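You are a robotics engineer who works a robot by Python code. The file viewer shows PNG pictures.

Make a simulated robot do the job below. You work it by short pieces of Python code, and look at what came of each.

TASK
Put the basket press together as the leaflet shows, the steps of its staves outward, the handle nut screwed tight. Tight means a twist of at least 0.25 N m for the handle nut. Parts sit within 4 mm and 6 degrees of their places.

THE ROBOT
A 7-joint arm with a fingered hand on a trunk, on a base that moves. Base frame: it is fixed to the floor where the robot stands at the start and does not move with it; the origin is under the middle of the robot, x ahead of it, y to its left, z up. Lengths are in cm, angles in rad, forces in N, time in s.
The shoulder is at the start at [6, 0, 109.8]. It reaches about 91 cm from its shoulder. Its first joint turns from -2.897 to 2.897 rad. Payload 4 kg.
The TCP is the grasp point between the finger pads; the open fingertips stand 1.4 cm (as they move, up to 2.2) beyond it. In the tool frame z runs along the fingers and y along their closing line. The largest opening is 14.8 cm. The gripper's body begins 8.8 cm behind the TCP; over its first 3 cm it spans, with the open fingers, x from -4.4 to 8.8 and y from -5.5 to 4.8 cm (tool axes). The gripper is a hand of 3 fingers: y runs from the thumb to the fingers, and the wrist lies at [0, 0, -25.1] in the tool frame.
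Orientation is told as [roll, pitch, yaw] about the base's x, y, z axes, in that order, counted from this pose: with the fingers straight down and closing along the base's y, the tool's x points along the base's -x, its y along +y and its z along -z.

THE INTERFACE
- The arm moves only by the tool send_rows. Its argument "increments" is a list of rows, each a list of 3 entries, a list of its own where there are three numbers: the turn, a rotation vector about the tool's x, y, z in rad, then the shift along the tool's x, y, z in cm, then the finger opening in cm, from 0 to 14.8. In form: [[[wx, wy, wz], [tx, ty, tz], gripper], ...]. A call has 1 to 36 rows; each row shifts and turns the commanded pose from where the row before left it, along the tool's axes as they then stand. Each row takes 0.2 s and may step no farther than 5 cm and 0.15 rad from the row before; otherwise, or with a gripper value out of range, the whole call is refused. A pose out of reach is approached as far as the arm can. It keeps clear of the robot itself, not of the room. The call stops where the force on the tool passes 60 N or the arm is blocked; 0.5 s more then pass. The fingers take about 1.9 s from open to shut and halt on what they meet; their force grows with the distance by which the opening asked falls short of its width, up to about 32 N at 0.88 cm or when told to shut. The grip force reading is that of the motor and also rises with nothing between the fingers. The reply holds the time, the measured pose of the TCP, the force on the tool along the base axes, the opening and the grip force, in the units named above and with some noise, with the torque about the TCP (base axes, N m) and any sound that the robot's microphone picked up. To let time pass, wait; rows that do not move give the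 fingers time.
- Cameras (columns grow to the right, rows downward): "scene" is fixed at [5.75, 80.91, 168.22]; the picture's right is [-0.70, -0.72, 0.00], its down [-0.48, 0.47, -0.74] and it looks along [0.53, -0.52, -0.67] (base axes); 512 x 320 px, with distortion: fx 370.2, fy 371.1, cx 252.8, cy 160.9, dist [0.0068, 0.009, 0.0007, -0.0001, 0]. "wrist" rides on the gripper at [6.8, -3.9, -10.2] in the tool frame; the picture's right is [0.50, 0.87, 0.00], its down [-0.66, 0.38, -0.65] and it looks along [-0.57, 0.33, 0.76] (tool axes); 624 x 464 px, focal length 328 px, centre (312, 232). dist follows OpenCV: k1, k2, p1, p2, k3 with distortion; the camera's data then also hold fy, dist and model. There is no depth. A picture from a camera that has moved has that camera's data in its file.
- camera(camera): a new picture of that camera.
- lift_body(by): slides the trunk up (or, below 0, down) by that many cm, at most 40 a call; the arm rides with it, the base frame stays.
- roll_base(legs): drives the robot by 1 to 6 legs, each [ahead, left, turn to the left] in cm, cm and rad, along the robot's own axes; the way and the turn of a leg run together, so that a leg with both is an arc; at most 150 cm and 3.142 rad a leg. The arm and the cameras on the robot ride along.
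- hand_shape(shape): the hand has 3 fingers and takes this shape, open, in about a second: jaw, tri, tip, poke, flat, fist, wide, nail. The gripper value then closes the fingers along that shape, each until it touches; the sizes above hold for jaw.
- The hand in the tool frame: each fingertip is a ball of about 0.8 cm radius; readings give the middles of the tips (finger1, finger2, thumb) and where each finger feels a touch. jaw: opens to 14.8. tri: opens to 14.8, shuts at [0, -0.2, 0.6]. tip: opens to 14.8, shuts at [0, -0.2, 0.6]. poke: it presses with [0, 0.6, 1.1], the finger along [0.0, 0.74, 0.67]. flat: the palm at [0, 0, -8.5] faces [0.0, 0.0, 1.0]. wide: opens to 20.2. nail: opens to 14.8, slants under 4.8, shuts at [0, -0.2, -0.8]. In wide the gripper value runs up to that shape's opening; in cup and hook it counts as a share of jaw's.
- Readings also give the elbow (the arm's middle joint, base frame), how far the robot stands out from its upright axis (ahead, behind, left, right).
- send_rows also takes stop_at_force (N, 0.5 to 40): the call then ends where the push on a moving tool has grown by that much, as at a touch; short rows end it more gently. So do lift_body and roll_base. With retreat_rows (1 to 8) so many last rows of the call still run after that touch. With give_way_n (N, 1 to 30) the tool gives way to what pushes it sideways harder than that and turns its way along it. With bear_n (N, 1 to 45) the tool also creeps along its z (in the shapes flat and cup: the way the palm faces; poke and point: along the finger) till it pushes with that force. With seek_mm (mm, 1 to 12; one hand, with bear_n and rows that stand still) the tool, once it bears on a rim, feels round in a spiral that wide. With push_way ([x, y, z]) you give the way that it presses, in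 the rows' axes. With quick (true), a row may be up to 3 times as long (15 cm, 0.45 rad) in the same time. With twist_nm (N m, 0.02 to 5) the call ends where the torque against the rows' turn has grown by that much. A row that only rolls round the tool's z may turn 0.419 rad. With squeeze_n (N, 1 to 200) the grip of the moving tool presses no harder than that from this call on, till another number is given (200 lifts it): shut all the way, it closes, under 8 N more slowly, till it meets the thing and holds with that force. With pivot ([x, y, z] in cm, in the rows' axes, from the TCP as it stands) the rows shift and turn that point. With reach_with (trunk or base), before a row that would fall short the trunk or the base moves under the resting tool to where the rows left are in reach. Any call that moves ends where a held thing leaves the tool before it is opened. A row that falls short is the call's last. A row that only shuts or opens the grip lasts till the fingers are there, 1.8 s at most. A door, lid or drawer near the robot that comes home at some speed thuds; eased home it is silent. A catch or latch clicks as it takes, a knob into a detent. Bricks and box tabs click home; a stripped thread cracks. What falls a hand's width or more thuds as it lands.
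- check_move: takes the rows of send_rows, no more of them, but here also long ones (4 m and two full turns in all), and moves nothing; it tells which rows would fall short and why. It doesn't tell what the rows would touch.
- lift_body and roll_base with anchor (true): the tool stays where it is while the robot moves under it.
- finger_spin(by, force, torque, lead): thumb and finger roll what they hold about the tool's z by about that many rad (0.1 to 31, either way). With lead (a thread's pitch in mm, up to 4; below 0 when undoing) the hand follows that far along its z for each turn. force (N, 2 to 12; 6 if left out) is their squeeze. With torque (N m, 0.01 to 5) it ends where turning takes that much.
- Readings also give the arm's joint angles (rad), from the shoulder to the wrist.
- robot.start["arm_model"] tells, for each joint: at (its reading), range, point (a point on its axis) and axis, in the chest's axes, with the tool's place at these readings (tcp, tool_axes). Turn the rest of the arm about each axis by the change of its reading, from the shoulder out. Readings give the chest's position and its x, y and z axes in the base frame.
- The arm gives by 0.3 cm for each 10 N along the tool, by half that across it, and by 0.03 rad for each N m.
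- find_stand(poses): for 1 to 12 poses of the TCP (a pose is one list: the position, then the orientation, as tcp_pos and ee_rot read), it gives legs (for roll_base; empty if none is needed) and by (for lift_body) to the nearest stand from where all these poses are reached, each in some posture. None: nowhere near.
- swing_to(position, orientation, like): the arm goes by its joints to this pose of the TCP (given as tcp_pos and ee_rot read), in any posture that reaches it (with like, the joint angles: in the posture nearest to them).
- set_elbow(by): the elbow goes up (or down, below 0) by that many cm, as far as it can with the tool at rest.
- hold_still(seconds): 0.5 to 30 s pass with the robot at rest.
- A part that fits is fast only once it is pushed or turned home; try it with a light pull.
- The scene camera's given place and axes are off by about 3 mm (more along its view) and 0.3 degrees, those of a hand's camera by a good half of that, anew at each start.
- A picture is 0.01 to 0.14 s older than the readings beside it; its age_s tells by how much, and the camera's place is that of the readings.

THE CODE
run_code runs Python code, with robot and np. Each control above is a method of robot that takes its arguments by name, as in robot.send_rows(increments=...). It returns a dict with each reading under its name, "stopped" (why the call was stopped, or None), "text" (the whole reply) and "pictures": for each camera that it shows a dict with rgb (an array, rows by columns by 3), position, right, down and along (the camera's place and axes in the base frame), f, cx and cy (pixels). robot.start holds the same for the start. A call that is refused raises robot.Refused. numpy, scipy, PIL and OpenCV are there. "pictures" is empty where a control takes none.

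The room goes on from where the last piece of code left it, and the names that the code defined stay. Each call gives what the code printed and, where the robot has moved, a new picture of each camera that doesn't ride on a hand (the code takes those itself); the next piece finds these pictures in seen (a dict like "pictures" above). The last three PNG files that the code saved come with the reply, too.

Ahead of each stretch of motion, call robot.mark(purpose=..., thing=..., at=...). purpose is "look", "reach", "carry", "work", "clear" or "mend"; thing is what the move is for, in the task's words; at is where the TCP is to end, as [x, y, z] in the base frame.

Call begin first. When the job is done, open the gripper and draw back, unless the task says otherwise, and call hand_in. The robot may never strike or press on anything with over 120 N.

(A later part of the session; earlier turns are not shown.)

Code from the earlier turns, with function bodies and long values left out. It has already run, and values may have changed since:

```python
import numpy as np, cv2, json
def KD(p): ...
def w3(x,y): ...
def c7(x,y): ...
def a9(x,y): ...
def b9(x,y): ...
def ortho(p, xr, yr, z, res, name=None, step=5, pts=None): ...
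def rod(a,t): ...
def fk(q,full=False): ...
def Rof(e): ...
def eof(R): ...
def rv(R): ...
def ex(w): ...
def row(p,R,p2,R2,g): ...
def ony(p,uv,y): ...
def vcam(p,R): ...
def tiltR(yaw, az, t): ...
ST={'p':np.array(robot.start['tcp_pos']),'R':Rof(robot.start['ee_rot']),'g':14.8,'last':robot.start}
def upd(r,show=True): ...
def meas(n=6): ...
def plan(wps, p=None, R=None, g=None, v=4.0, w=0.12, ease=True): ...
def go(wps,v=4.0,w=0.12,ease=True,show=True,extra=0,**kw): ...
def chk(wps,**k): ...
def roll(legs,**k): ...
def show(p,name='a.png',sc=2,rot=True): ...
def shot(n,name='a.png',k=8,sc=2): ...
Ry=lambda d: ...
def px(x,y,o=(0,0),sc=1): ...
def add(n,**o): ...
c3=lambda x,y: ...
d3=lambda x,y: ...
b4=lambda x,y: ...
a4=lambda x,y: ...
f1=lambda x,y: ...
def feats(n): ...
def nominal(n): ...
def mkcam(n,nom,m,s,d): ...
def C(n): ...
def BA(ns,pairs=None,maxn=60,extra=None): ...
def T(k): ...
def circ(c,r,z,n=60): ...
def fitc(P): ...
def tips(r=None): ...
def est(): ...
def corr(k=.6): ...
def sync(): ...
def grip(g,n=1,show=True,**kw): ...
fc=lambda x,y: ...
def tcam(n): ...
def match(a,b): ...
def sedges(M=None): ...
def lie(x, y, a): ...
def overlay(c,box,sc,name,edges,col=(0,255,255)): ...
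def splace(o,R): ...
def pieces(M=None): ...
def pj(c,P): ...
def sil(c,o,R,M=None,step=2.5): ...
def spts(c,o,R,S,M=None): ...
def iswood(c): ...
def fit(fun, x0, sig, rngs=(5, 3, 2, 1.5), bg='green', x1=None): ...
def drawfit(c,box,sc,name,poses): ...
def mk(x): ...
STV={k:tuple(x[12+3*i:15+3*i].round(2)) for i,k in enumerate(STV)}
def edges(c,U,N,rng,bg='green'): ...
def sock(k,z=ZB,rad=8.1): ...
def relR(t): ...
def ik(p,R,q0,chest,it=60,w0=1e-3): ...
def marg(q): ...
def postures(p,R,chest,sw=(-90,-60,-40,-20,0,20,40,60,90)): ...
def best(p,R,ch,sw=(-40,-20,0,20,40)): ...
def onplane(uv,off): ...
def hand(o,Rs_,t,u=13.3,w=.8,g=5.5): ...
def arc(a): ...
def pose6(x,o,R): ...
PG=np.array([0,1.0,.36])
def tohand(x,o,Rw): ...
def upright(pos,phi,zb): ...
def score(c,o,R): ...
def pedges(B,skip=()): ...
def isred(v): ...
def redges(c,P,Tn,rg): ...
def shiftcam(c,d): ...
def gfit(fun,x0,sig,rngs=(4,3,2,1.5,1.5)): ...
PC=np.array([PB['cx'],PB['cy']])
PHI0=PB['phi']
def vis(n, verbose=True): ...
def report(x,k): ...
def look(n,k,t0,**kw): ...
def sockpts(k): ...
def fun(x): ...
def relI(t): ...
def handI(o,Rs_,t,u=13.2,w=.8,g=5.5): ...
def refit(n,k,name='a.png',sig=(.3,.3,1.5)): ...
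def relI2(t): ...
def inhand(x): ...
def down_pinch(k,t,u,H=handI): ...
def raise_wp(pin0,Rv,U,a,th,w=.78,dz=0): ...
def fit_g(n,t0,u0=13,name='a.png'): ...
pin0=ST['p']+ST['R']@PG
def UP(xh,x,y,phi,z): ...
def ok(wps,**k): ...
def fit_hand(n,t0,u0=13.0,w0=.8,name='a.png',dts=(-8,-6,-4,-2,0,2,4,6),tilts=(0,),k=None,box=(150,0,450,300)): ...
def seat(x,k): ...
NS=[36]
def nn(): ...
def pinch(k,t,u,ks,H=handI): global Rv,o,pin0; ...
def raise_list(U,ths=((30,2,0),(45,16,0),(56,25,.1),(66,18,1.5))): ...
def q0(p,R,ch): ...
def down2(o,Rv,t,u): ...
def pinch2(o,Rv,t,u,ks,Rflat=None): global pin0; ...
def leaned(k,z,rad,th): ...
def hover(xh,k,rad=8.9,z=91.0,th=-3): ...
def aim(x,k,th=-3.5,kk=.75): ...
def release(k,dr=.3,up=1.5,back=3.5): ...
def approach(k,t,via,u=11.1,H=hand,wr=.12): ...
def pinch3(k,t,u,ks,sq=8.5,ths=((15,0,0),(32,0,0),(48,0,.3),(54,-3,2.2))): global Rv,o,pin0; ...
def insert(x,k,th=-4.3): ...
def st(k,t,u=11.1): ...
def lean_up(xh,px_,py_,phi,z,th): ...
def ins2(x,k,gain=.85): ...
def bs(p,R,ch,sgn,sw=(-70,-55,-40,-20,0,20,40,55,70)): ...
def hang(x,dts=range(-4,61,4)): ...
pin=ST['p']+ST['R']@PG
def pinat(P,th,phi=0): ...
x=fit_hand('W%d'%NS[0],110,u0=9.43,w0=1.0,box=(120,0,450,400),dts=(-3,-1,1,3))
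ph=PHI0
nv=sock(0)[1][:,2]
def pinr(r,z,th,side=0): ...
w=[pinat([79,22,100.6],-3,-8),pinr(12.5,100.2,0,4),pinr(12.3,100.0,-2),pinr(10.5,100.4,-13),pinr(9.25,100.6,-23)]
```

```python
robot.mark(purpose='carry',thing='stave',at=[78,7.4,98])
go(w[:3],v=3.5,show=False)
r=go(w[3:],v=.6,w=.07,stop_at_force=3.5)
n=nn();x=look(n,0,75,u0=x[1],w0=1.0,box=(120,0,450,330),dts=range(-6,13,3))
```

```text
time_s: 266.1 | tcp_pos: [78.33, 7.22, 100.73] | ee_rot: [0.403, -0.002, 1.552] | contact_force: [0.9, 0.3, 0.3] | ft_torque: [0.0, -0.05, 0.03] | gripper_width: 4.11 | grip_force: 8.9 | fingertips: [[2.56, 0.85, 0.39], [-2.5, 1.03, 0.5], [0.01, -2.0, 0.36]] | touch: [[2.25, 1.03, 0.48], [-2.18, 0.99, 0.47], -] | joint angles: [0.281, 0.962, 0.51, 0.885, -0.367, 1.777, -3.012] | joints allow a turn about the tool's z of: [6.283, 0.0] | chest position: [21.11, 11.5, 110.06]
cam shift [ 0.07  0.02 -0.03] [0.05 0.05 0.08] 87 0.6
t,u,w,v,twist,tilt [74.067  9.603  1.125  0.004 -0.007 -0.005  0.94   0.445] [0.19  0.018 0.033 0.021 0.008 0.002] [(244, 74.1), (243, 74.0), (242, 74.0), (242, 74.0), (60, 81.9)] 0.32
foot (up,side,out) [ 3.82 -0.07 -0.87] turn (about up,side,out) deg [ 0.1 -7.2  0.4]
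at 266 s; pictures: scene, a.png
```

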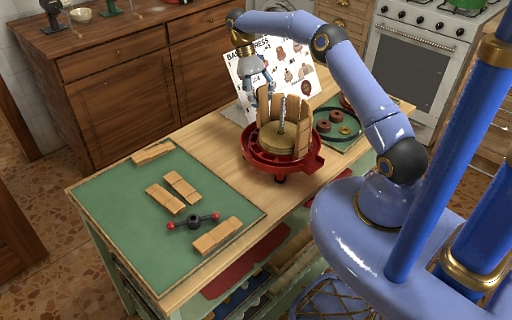

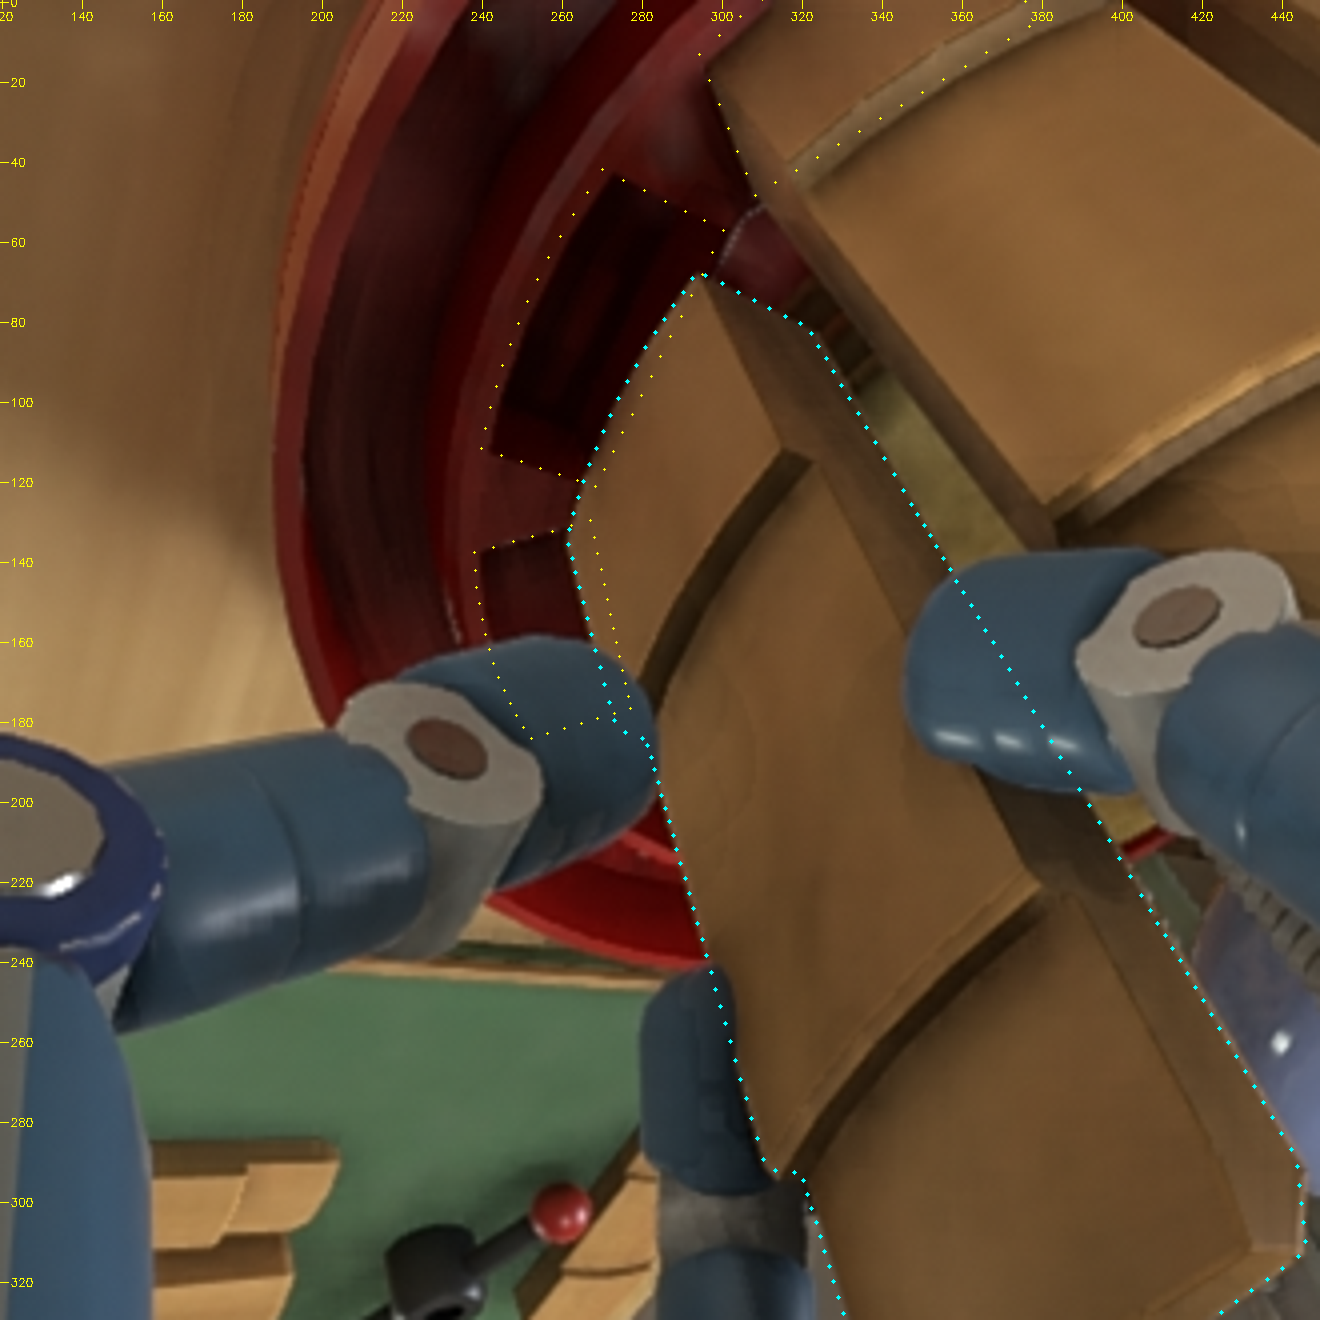

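```python
x2=x.copy();x2[0]+=2.5
w=[(*tohand(x2,*leaned(0,90.7,8.06,-3.8)),None),(*tohand(x2,*leaned(0,89.75,8.06,-3.5)),None)]
if ok(w,v=.7,w=.06):
    go(w,v=.7,w=.06,ease=False)
    n=nn();x=look(n,0,x2[0],u0=x[1],w0=x[2],box=(120,0,450,330),dts=(-2,0,2,4))
```

```text
time_s: 267.2 | tcp_pos: [78.73, 7.33, 99.44] | ee_rot: [0.303, 0.009, 1.554] | contact_force: [0.9, 0.2, -0.6] | ft_torque: [0.0, 0.0, 0.02] | gripper_width: 4.11 | grip_force: 9.6 | fingertips: [[2.56, 0.85, 0.39], [-2.5, 1.03, 0.5], [0.01, -2.0, 0.36]] | touch: [[2.25, 0.95, 0.5], [-2.2, 1.02, 0.49], -] | joint angles: [0.323, 0.881, 0.52, 1.061, -0.372, 1.592, -2.986] | joints allow a turn about the tool's z of: [6.283, -0.175] | chest position: [21.11, 11.5, 110.05]
cam shift [ 0.03 -0.02  0.02] [0.04 0.05 0.07] 75 0.29
t,u,w,v,twist,tilt [78.15   9.621  1.125  0.038 -0.    -0.009  0.94   0.445] [0.172 0.022 0.031 0.022 0.008 0.002] [(225, 78.2), (224, 78.1), (224, 78.1), (224, 78.1)] 0.31
foot (up,side,out) [ 2.38  0.05 -0.19] turn (about up,side,out) deg [-0.3 -5.4  0. ]
at 267 s; pictures: scene, a.png
```

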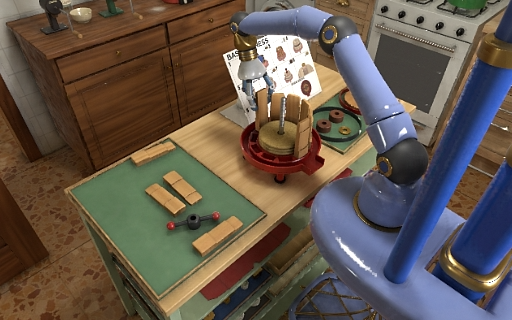

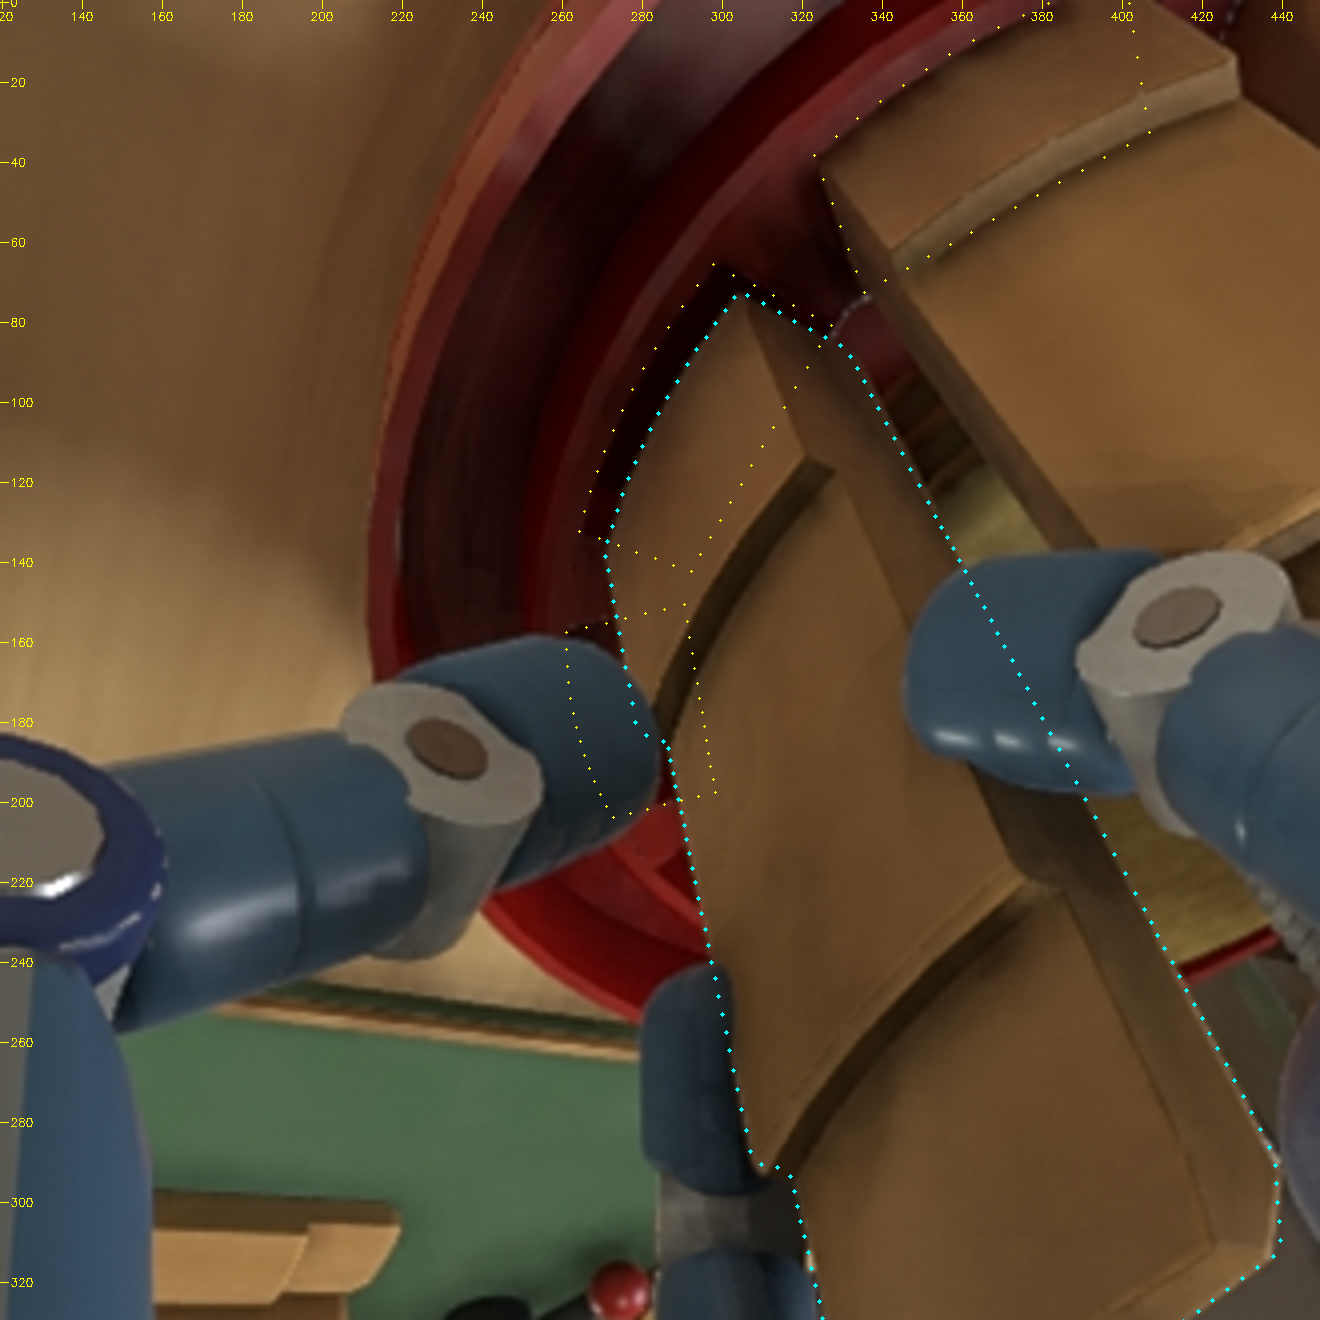

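```python
def ins2(x,k,gain=.95,th=-3.8):
    a,b=report(x,k);Rs_=sock(k)[1];p=ST['p'].copy();s,o_=-.85*a[1],-gain*a[2];e=np.clip(np.radians(b[1]-th)*x[1],-.35,.3)
    r=go([(p+Rs_@[min(0,2.2-a[0]),s,o_],None,None),(p+Rs_@[1.6-a[0],s,o_],None,None),(p+Rs_@[.8-a[0],s,o_+.7*e],None,None),(p+Rs_@[-.15-a[0],s,o_+e],None,None)],v=.45,stop_at_force=4)
    return seat(x,k)
a=ins2(x,0)
if a[0]<.3:
    release(0,dr=.5);n=nn();shot(n,'a.png',k=3)
```

```text
foot (up,side,out) [ 2.38  0.05 -0.19] turn (about up,side,out) deg [-0.3 -5.4  0. ]
time_s: 269.4 | tcp_pos: [78.62, 7.39, 97.12] | ee_rot: [0.301, 0.009, 1.552] | contact_force: [0.2, -0.9, 1.9] | ft_torque: [-0.02, -0.02, 0.01] | gripper_width: 4.08 | grip_force: 9.1 | fingertips: [[2.56, 0.85, 0.39], [-2.5, 1.03, 0.5], [0.01, -2.0, 0.36]] | touch: [[2.2, 0.99, 0.61], [-2.26, 1.08, 0.47], -] | joint angles: [0.326, 0.899, 0.515, 1.1, -0.379, 1.538, -2.978] | joints allow a turn about the tool's z of: [6.283, -0.175] | chest position: [21.09, 11.5, 110.05] | stopped in row 7: the force on the tool changed by as much as was asked; the commanded pose now lies on the row's line, as far along as the tool got
STOPPED stopped in row 7: the force on the tool changed by as much as was asked; the commanded pose now lies on the row's line, as far along as the tool got
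foot by readings [ 0.1  -0.01 -0.42]
at 271 s; pictures: scene, a.png
```

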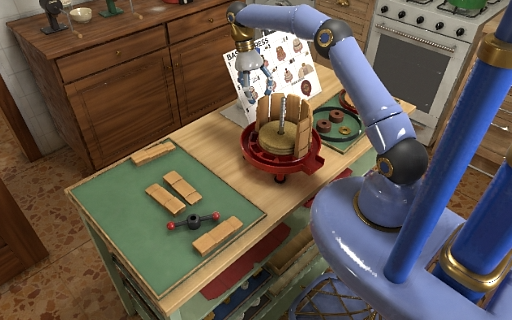

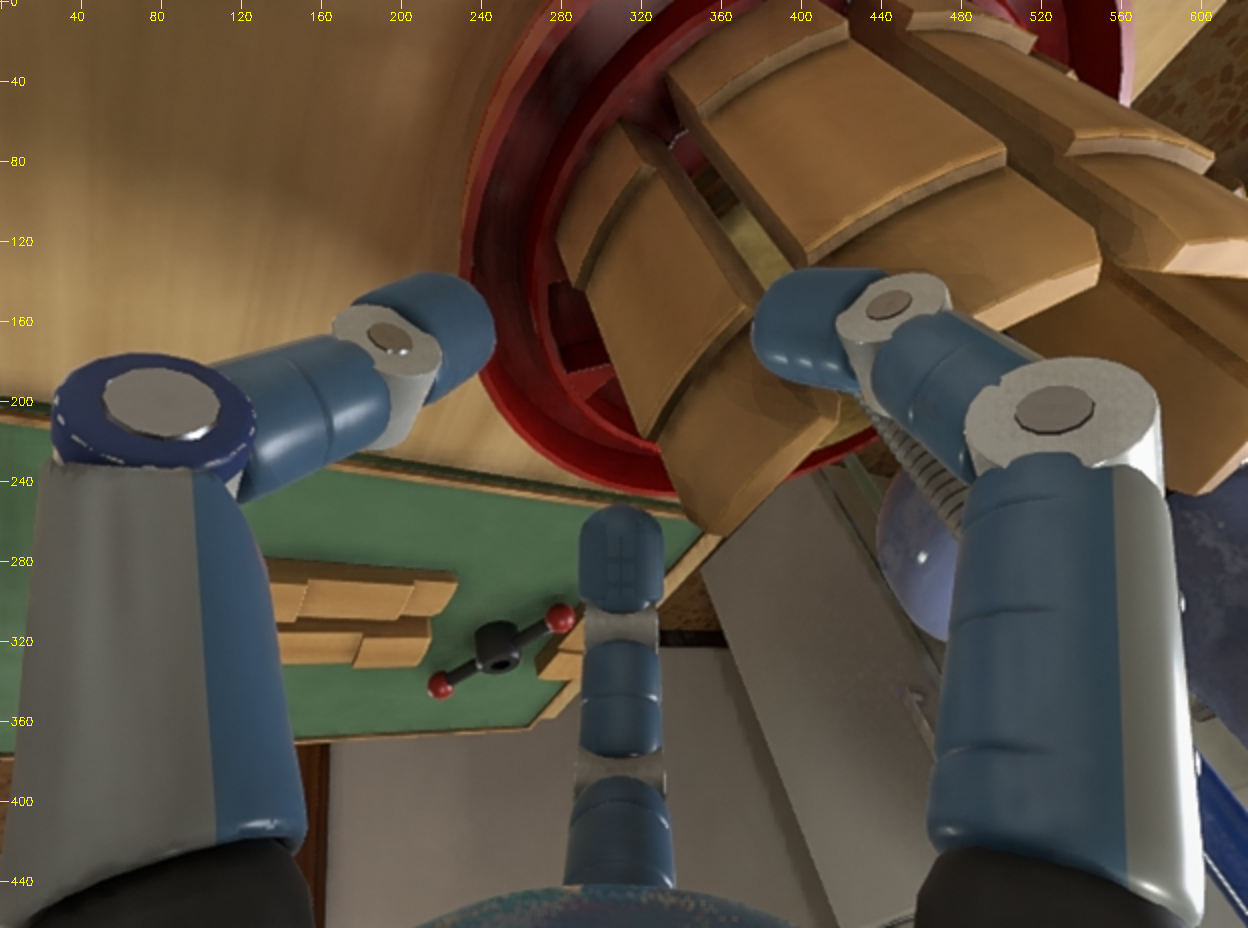

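```python
o,Rv=lie(*STV['C']);robot.mark(purpose='reach',thing='stave',at=list(hand(o,Rv,27,u=11.1)[0].round(1)))
w=[(ST['p']+[.3,.3,2.5],None,None),(np.array([80,11,105.]),tiltR(35,180,5),6.0)]
print(eof(ST['R']),eof(w[1][1]))
if ok(w,w=.14):
    go(w,w=.14,show=False);r=roll([[0,33,0]])
```

```text
[0.29977731 0.00857252 1.55344346] [0.05013938 0.07145459 0.61265772]
time_s: 276.0 | tcp_pos: [79.94, 44.48, 104.93] | ee_rot: [0.047, 0.072, 0.615] | contact_force: [0.0, -0.1, 0.4] | ft_torque: [-0.04, -0.03, 0.02] | gripper_width: 5.94 | grip_force: 0.0 | fingertips: [[3.34, 1.82, 0.57], [-3.2, 1.85, 0.62], [0.03, -3.84, 0.68]] | joint angles: [0.223, 0.658, 0.377, 1.208, -0.223, 1.403, -2.053] | chest position: [21.24, 44.99, 109.98]
[21.43, 44.85, -0.003] [65.5, 30.4, 32.8, 30.7]
at 276 s; pictures: scene
```

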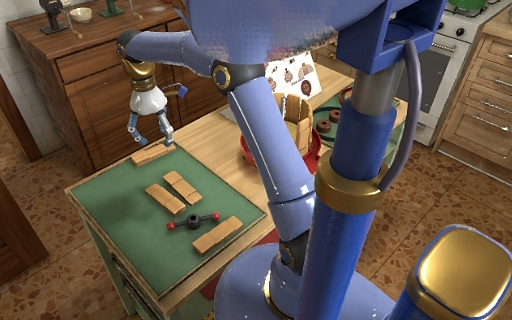

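```python
if approach('C',27,[(80.5,46.5,96)],u=11.1,wr=.14):
    n='W%d'%NS[0];refit(n,'D',None,sig=(.5,.5,2));drawfit(C(n),(0,0,624,464),2,'a.png',[lie(*STV['C']),lie(*STV['D'])])
```

```text
time_s: 279.9 | tcp_pos: [80.27, 47.71, 87.89] | ee_rot: [-0.475, 0.001, -1.52] | contact_force: [-0.2, -0.4, -0.1] | ft_torque: [0.0, 0.03, 0.01] | gripper_width: 5.95 | grip_force: 0.0 | fingertips: [[3.34, 1.82, 0.57], [-3.2, 1.85, 0.62], [0.03, -3.84, 0.68]] | joint angles: [-0.075, 1.234, -0.054, 0.681, 0.047, 1.7, -0.016] | joints allow a turn about the tool's z of: [3.142, -3.142] | chest position: [21.25, 44.88, 110.14]
C [70.4  47.31  2.74] -> [70.41 47.31  2.71] [0.01 0.01 0.1 ] 252 0.47
D [ 85.49  41.19 179.86] -> [ 85.41  41.28 180.22] [0.02 0.02 0.2 ] 170 0.34
at 280 s; pictures: scene, a.png
```

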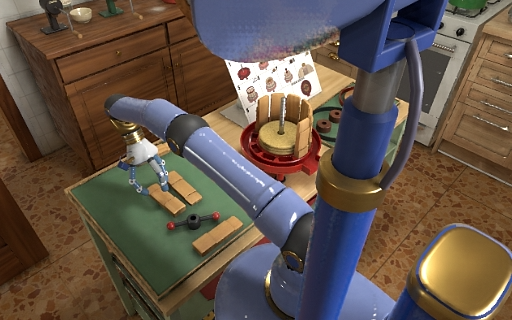

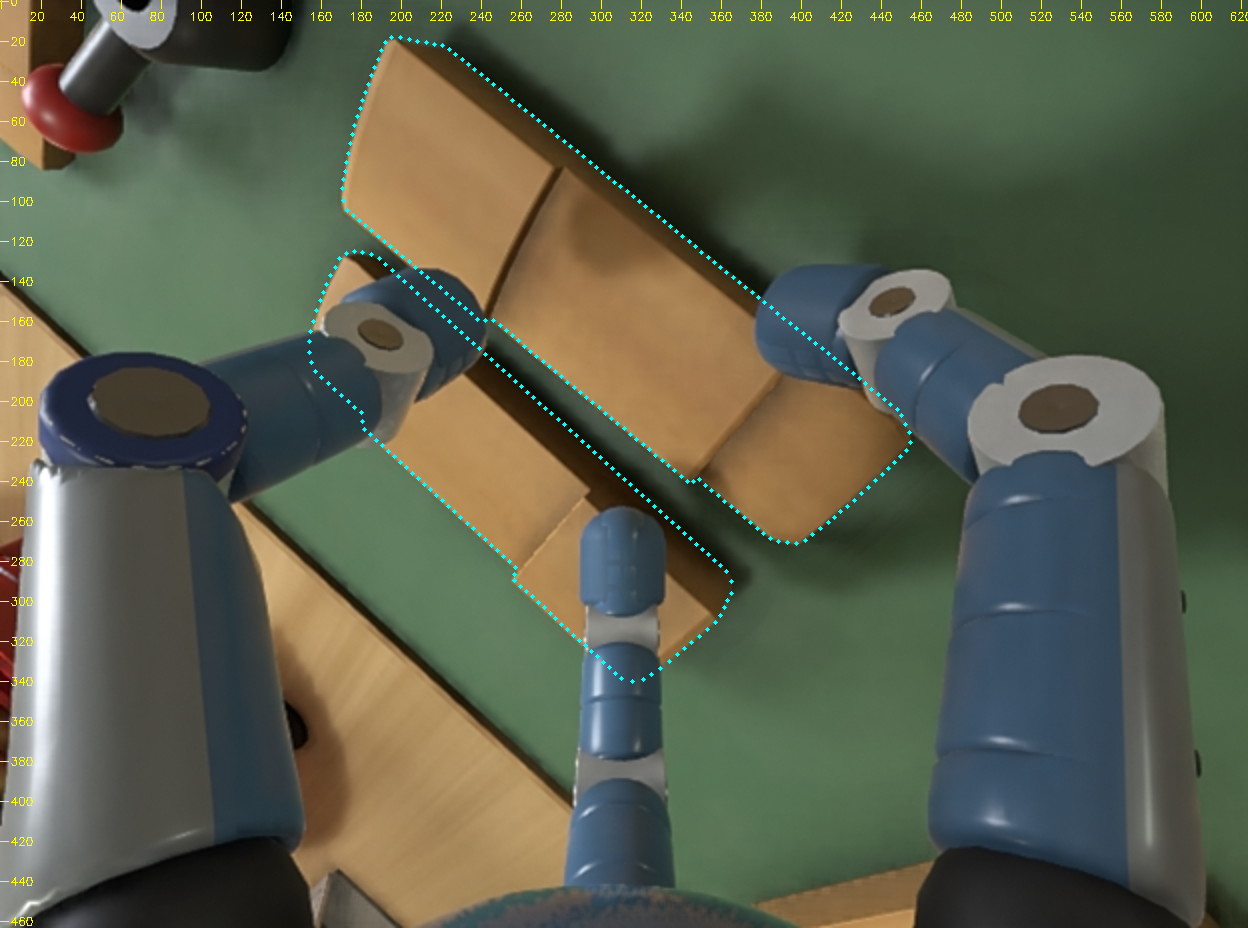

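```python
def down2(o,Rv,t,u,dv=0,g=5.5):
    o=o+dv*Rv[:,1]
    pa,Rp=hand(o,Rv,t,u=u,w=2.4,g=g+.3);pb,_=hand(o,Rv,t,u=u,w=1.5,g=g);pc,_=hand(o,Rv,t,u=u,w=.35,g=g)
    if np.linalg.norm(pa-ST['p'])>1.8: go([(pa,Rp,g+.3)],v=2,show=False,ease=False);w=[]
    else: w=[(pa,Rp,g+.3)]
    r=go(w+[(pb,Rp,g),(pc,Rp,g)],v=.45,stop_at_force=4);sync();o=o-dv*Rv[:,1];print('tips in stave frame',((tips()-o)@Rv).round(2).tolist())
    return ((tips()-o)@Rv)[:2,2].mean()
def pinch3(k,t,u,ks,sq=8.5,ths=((15,0,0),(32,0,0),(48,0,.3),(54,-3,2.2)),dv=0,g=5.5,down=True,dx=0):
    global o,Rv,pin0
    o,Rv=lie(*STV[k])
    if down:
        hgt=down2(o,Rv,t,u,dv,g)
        if hgt>1.1: print('too high');return None
    r=go([(ST['p']+[0,0,-.2]-dv*Rv[:,1],None,3.6)],squeeze_n=sq,extra=2)
    tc=r.get('touch');print('touch',tc)
    if not(r['grip_force']>6 and 4<r['gripper_width']<5.3): return None
    robot.mark(purpose='carry',thing='stave',at=list((sock(ks,99,9.5)[0]).round(1)))
    ft=np.array(r['fingertips']);PG[:]=[0,*ft[:2,1:].mean(0)];pin0=ST['p']+ST['R']@PG
    w=[raise_wp(pin0+np.array(dx)*a/56,Rv,u,a,t+dt,dz=dz) for a,dt,dz in ths]
    if not ok(w,v=2.2): return None
    go(w,v=2.2)
    n=nn();shot(n,None,k=3);x=fit_hand(n,t+40,u0=u-.2,w0=.85,box=(120,0,450,330),dts=range(-28,25,4))
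    p,R=est();ot,Rt=inhand(x);print('from vertical',np.degrees(np.arccos((R@Rt)[2,0])).round(1),'foot',(p+R@ot).round(1))
    return x
x=pinch3('C',28,11.25,4,sq=8.3,ths=((15,0,0),(32,-1,0),(48,-3,.3),(56,-5,2.6)),dv=.15,g=5.3)
```

```text
time_s: 282.0 | tcp_pos: [80.53, 48.03, 85.61] | ee_rot: [-0.485, 0.002, -1.519] | contact_force: [0.2, -0.9, -0.1] | ft_torque: [0.03, -0.02, -0.02] | gripper_width: 5.49 | grip_force: 0.0 | fingertips: [[2.98, 1.7, 0.63], [-2.96, 1.66, 0.63], [-0.07, -3.49, 0.59]] | joint angles: [-0.077, 1.302, -0.051, 0.62, 0.047, 1.705, -0.012] | joints allow a turn about the tool's z of: [3.142, -3.142] | chest position: [21.25, 44.88, 110.13] | stopped in row 8: the force on the tool changed by as much as was asked; the commanded pose now lies on the row's line, as far along as the tool got
STOPPED stopped in row 8: the force on the tool changed by as much as was asked; the commanded pose now lies on the row's line, as far along as the tool got
tips in stave frame [[11.34, 3.23, 1.28], [11.33, -2.71, 1.28], [6.78, 0.15, 3.72]]
too high
at 282 s; pictures: scene
```

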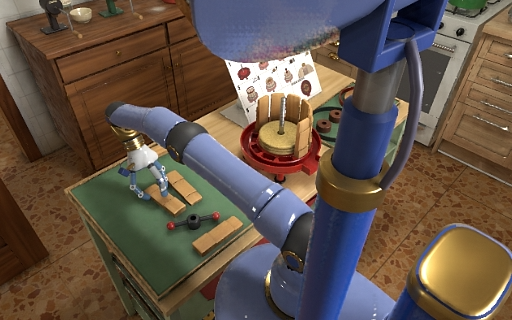

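```python
n=nn();shot(n,None,k=4);old=STV['C'];refit(n,'C',None);refit(n,'D',None)
drawfit(C(n),(160,60,560,360),3,'a.png',[lie(*STV['C']),lie(*STV['D'])])
xx=fit_hand(n,28,u0=11.2,w0=1.0,name=None,dts=(-2,0,2))
```

```text
C [70.41 47.31  2.71] -> [70.53 47.32  4.2 ] [0.02 0.01 0.09] 263 0.48
D [ 85.41  41.28 180.22] -> [ 85.65  40.94 178.43] [0.02 0.03 0.23] 147 0.29
t,u,w,v,twist,tilt [28.702 11.365  1.243  0.135 -0.018 -0.04   1.68   0.63 ] [0.298 0.021 0.039 0.018 0.006 0.008] [(318, 28.7), (318, 28.7), (297, 27.7)] 0.25
at 282 s; pictures: a.png
```

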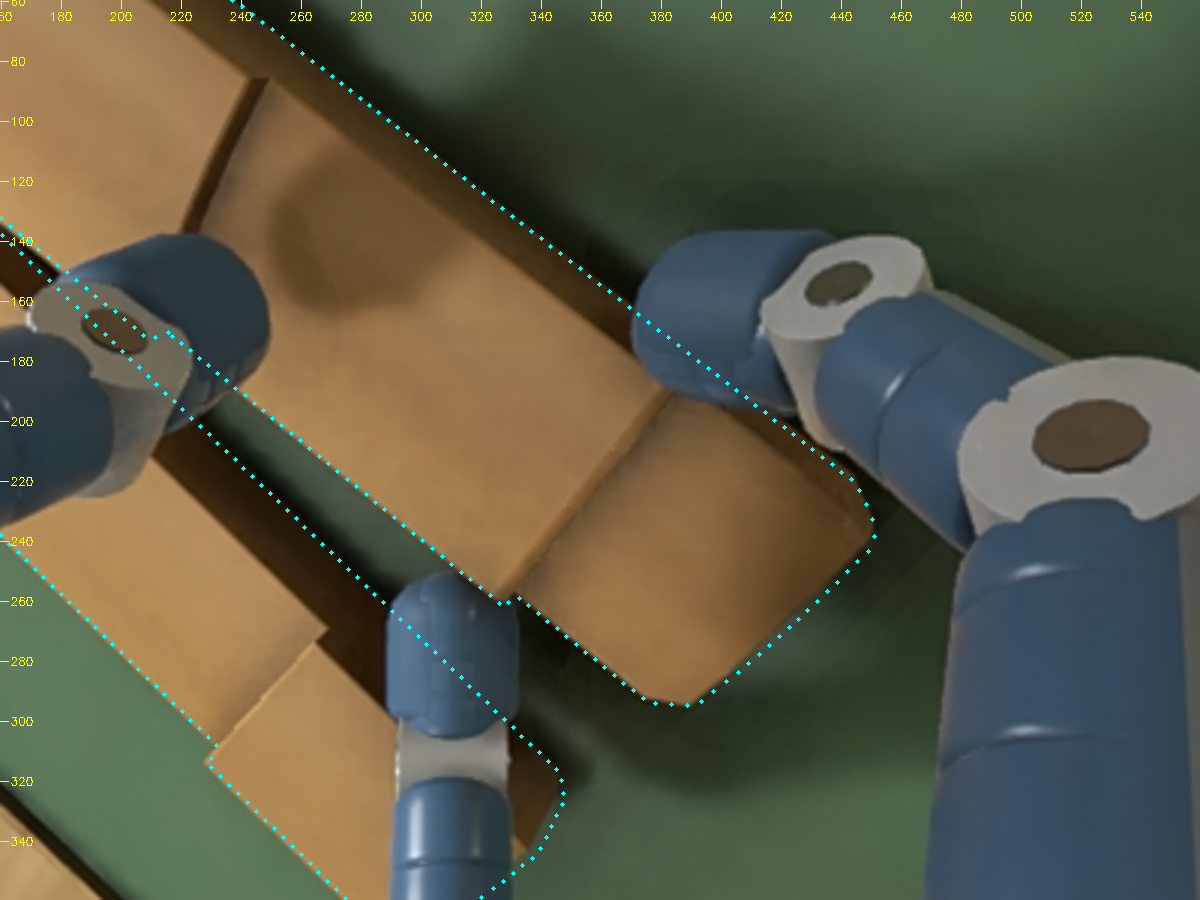

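```python
o,Rv=lie(*STV['C']);pc,Rp=hand(o,Rv,28,u=11.15,w=.35,g=5.4)
r=go([(pc+.05*Rv[:,1],Rp,None)],v=.4,stop_at_force=5,ease=False);sync();h=((tips()-o)@Rv);print(h.round(2))
if h[:2,2].mean()<1.05: x=pinch3('C',28,11.15,4,sq=8.3,ths=((15,0,0),(32,-1,0),(48,-3,.3),(56,-5,2.6)),down=False)
```

```text
time_s: 283.7 | tcp_pos: [80.35, 48.03, 85.12] | ee_rot: [-0.484, 0.001, -1.502] | contact_force: [0.1, 0.2, 3.2] | ft_torque: [0.02, -0.05, 0.06] | gripper_width: 5.33 | grip_force: 0.0 | fingertips: [[2.98, 1.7, 0.63], [-2.96, 1.66, 0.63], [-0.07, -3.49, 0.59]] | touch: [[2.69, 2.02, 1.5], [-2.76, 2.18, 1.51], -] | joint angles: [-0.08, 1.3, -0.051, 0.639, 0.042, 1.688, -0.024] | joints allow a turn about the tool's z of: [3.142, -3.142] | chest position: [21.22, 44.87, 110.14] | stopped in row 3: the force on the tool changed by as much as was asked; the commanded pose now lies on the row's line, as far along as the tool got
STOPPED stopped in row 3: the force on the tool changed by as much as was asked; the commanded pose now lies on the row's line, as far along as the tool got
[[11.07  2.97  0.78]
 [11.01 -2.97  0.8 ]
 [ 6.49 -0.06  3.23]]
time_s: 285.0 | tcp_pos: [80.21, 48.09, 84.88] | ee_rot: [-0.485, 0.001, -1.509] | contact_force: [0.8, -0.4, -0.3] | mean force: [1.24, 0.2, 1.97] | ft_torque: [0.0, -0.03, 0.0] | gripper_width: 4.14 | grip_force: 8.1 | fingertips: [[2.67, 1.15, 0.57], [-2.78, 1.08, 0.46], [0.02, -2.15, 0.26]] | touch: [[2.21, 1.02, 0.57], [-2.21, 1.04, 0.49], -] | joint angles: [-0.08, 1.3, -0.051, 0.649, 0.045, 1.679, -0.019] | joints allow a turn about the tool's z of: [3.142, -3.142] | chest position: [21.24, 44.88, 110.13]
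touch [[2.21, 1.02, 0.57], [-2.21, 1.04, 0.49], None]
time_s: 286.7 | tcp_pos: [74.7, 47.71, 96.16] | ee_rot: [-0.406, -0.002, -1.502] | contact_force: [0.1, 0.6, -1.4] | ft_torque: [-0.04, 0.01, 0.01] | gripper_width: 4.05 | grip_force: 8.0 | fingertips: [[2.49, 0.98, 0.48], [-2.59, 0.93, 0.5], [0.02, -2.15, 0.26]] | touch: [[2.19, 1.01, 0.68], [-2.21, 1.04, 0.48], -] | joint angles: [-0.098, 0.813, -0.056, 1.227, 0.031, 1.508, -0.03] | joints allow a turn about the tool's z of: [3.491, -3.491] | chest position: [21.24, 44.88, 110.13]
t,u,w,v,twist,tilt [90.024 11.353  1.031  0.05  -0.005 -0.017  0.955  0.49 ] [0.149 0.047 0.032 0.036 0.006 0.003] [(173, 90.0), (168, 90.1), (46, 86.2), (43, 80.1), (40, 40.2)] 0.18
from vertical 23.2 foot [71.9 47.3 84.5]
at 287 s; pictures: scene, a.png
```

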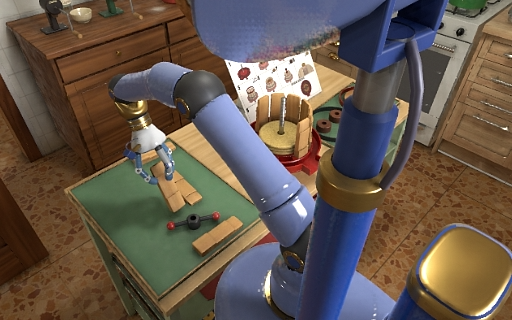

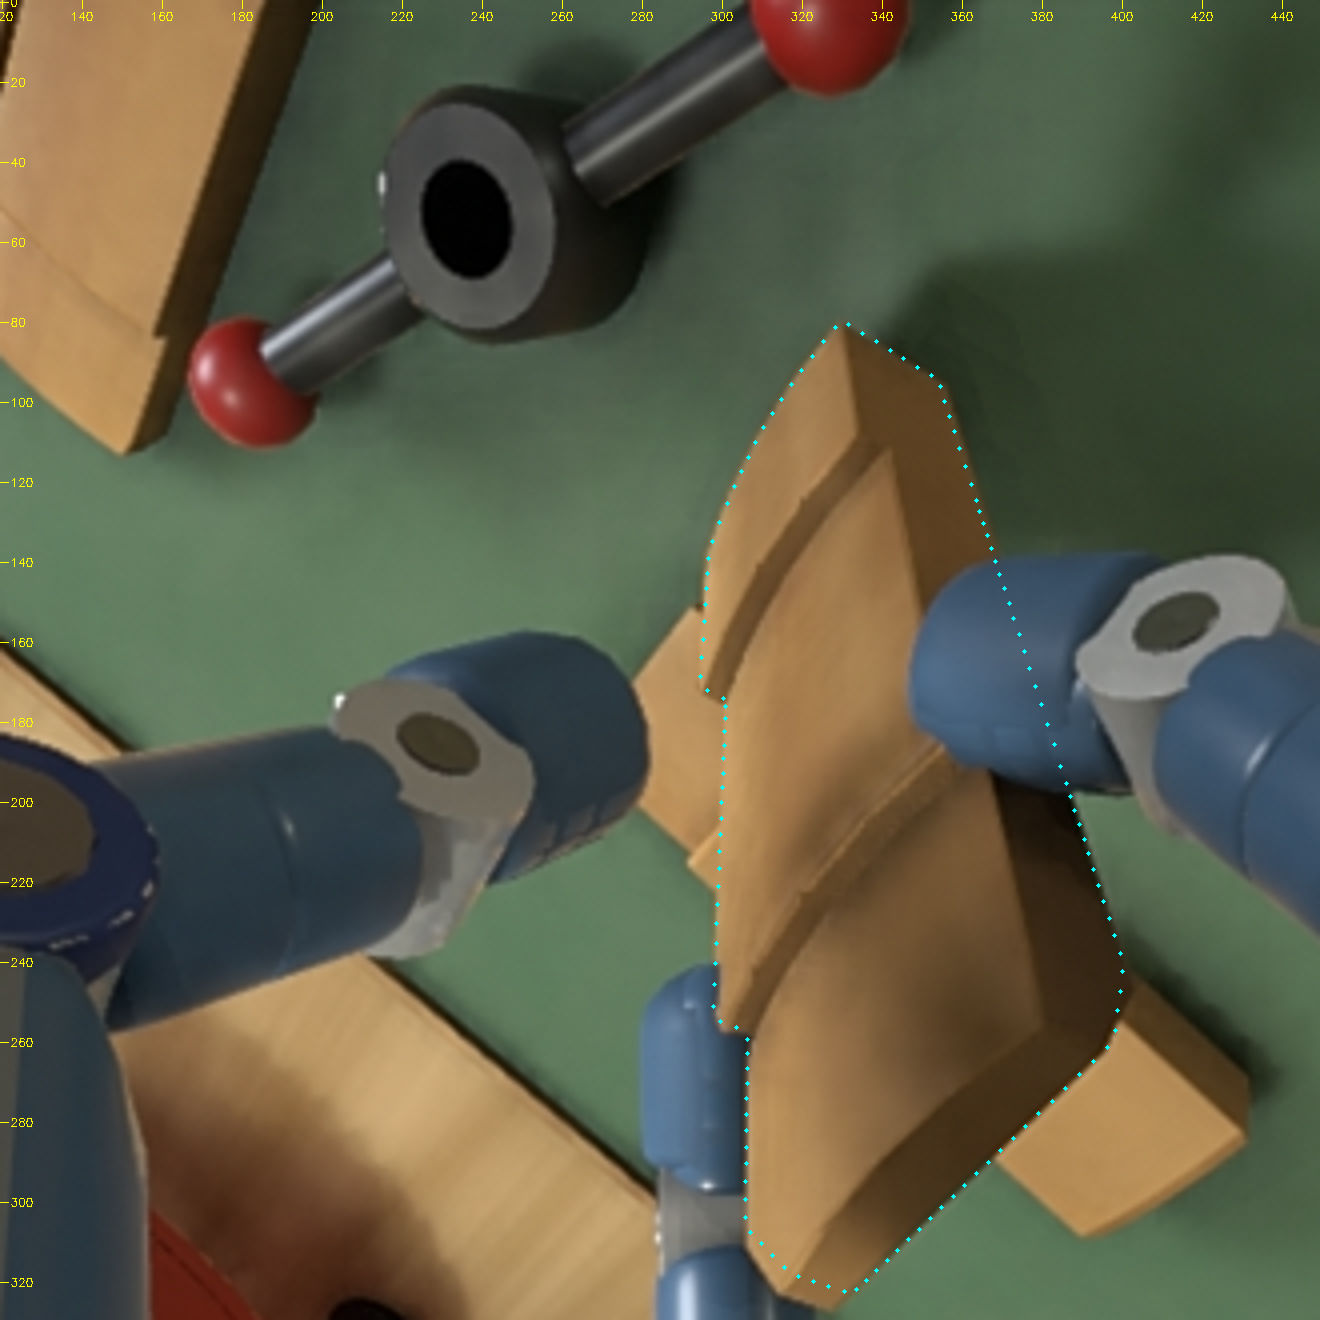

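```python
x2=x.copy();x2[0]-=3.3
w=[lean_up(x2,69,41,175,90,10),lean_up(x2,62,21,150,92,-2),(*tohand(x2,*leaned(4,91.3,8.7,-3.5)),None),(*tohand(x2,*leaned(4,89.85,8.06,-3.5)),None)]
if ok(w,v=3.2):
    go(w,v=3.2);n=nn();x=look(n,4,x2[0],u0=x[1],w0=x[2],box=(120,0,450,330),dts=(-3,0,3))
```

```text
time_s: 289.9 | tcp_pos: [59.08, 13.98, 101.62] | ee_rot: [0.109, 0.016, -2.22] | contact_force: [0.0, -0.5, -1.0] | ft_torque: [0.0, 0.03, -0.01] | gripper_width: 4.05 | grip_force: 8.8 | fingertips: [[2.49, 0.98, 0.48], [-2.59, 0.93, 0.5], [0.02, -2.15, 0.26]] | touch: [[2.19, 0.97, 0.67], [-2.14, 1.2, 0.45], -] | joint angles: [0.44, 0.3, -0.407, 1.88, 0.199, 0.887, -0.297] | joints allow a turn about the tool's z of: [4.014, -2.967] | chest position: [21.23, 44.87, 110.14]
cam shift [0.13 0.1  0.02] [0.04 0.04 0.05] 149 0.33
t,u,w,v,twist,tilt [85.855 11.354  1.051  0.037  0.005 -0.017  0.955  0.49 ] [0.156 0.041 0.034 0.031 0.007 0.003] [(190, 85.9), (190, 85.9), (142, 86.6)] 0.34
foot (up,side,out) [2.42 0.08 0.4 ] turn (about up,side,out) deg [-0.7 -2.1 -0.1]
at 290 s; pictures: scene, a.png
```

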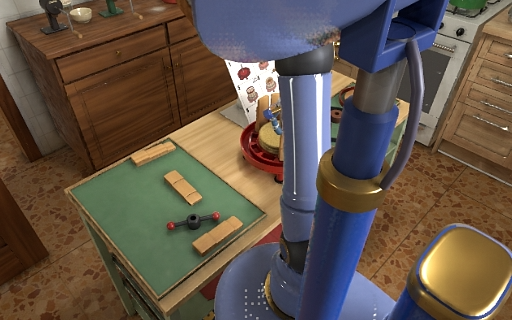

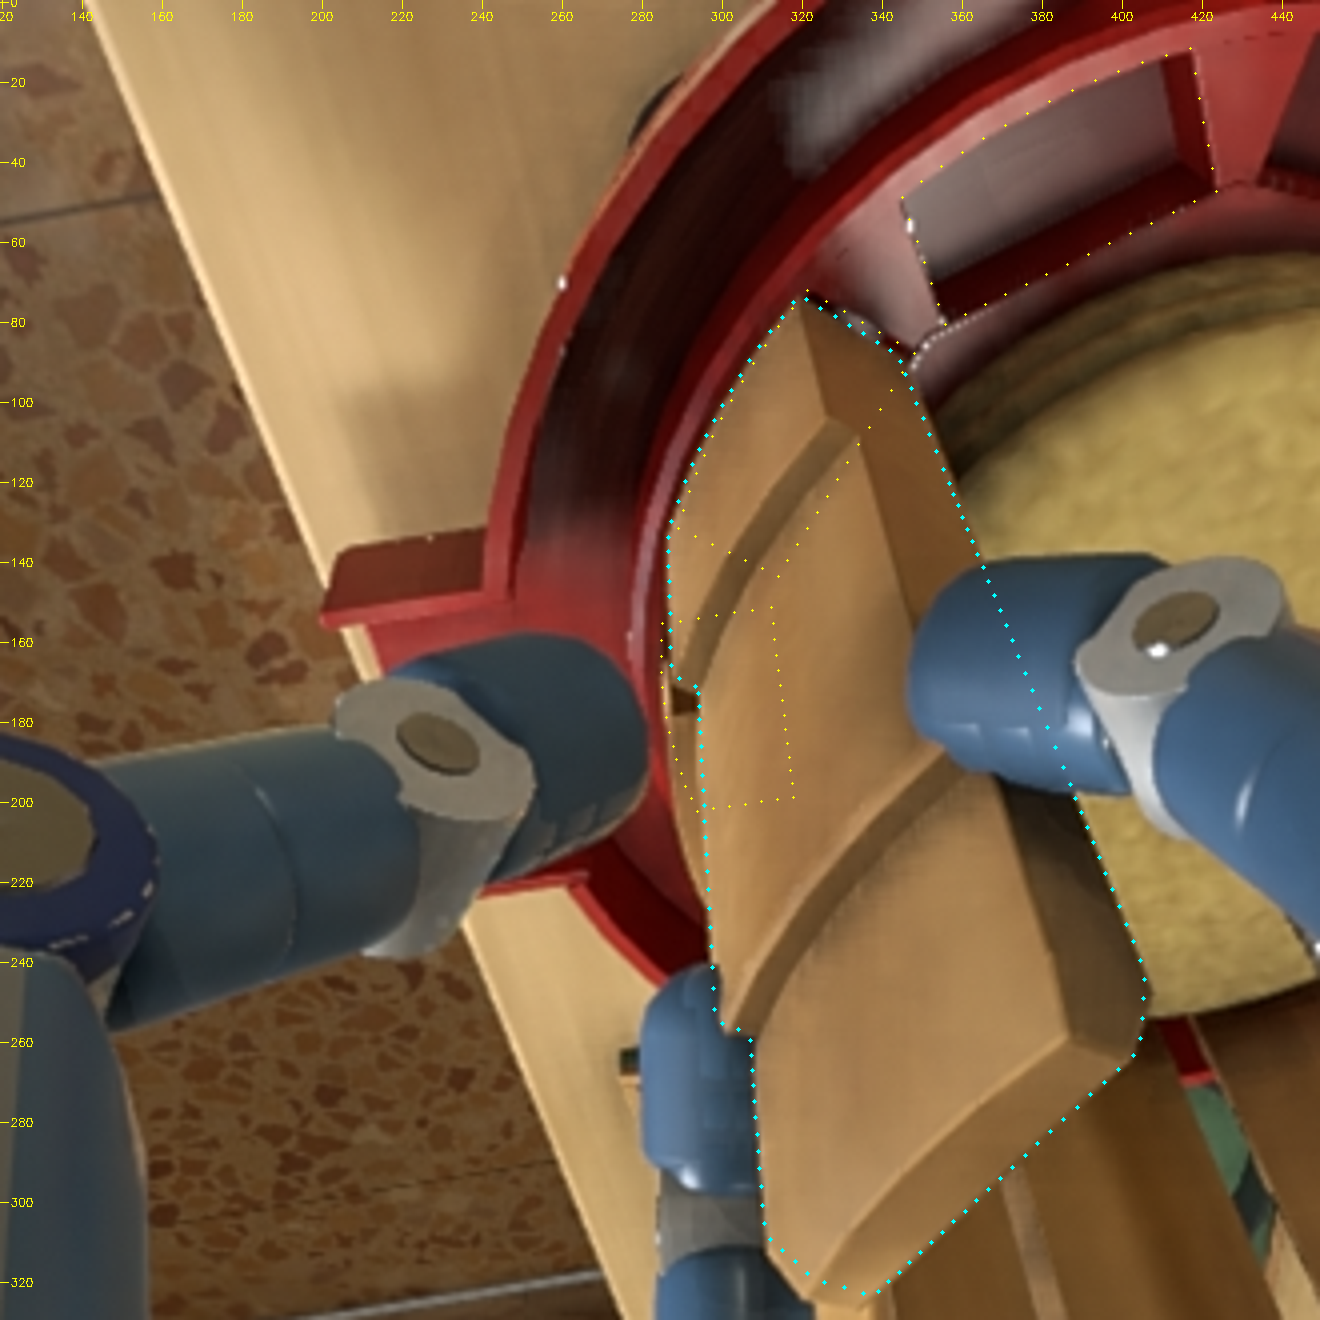

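```python
def nudge(x,k):
    a,b=report(x,k);Rs_=sock(k)[1]
    if max(abs(a[1]),abs(a[2]))<.2: return x
    go([(ST['p']+Rs_@[min(0,2.25-a[0]),-.9*a[1],-.9*a[2]],None,None)],v=.3,ease=False,show=False)
    return look(nn(),k,x[0],u0=x[1],w0=x[2],box=(120,0,450,330),dts=(-2,0,2))
def finish(x,k,dr=.6):
    x=nudge(x,k);a,b=report(x,k)
    if max(abs(a[1]),abs(a[2]))>.25: return x
    a=ins2(x,k)
    if a[0]<.3: release(k,dr=dr);n=nn();shot(n,'a.png',k=3);print('released')
    return x
x=finish(x,4)
```

```text
foot (up,side,out) [2.42 0.08 0.4 ] turn (about up,side,out) deg [-0.7 -2.1 -0.1]
cam shift [ 0.07  0.17 -0.03] [0.04 0.04 0.05] 161 0.31
t,u,w,v,twist,tilt [85.846 11.377  1.064  0.03   0.003 -0.015  0.955  0.49 ] [0.156 0.042 0.034 0.031 0.007 0.003] [(186, 85.8), (186, 85.8), (185, 85.8)] 0.27
foot (up,side,out) [2.26 0.03 0.02] turn (about up,side,out) deg [-0.6 -2.2 -0.2]
foot (up,side,out) [2.26 0.03 0.02] turn (about up,side,out) deg [-0.6 -2.2 -0.2]
foot (up,side,out) [2.26 0.03 0.02] turn (about up,side,out) deg [-0.6 -2.2 -0.2]
time_s: 292.3 | tcp_pos: [59.29, 13.94, 99.03] | ee_rot: [0.113, 0.016, -2.217] | contact_force: [-0.4, 0.7, 2.6] | ft_torque: [0.0, 0.0, 0.02] | gripper_width: 4.07 | grip_force: 8.6 | fingertips: [[2.49, 0.98, 0.48], [-2.59, 0.93, 0.5], [0.02, -2.15, 0.26]] | touch: [[2.25, 1.02, 0.55], [-2.2, 1.08, 0.55], -] | joint angles: [0.452, 0.339, -0.394, 1.913, 0.225, 0.819, -0.321] | joints allow a turn about the tool's z of: [4.014, -2.967] | chest position: [21.22, 44.88, 110.15]
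foot by readings [-0.05 -0.04  0.26]
released
at 295 s; pictures: scene, a.png
```

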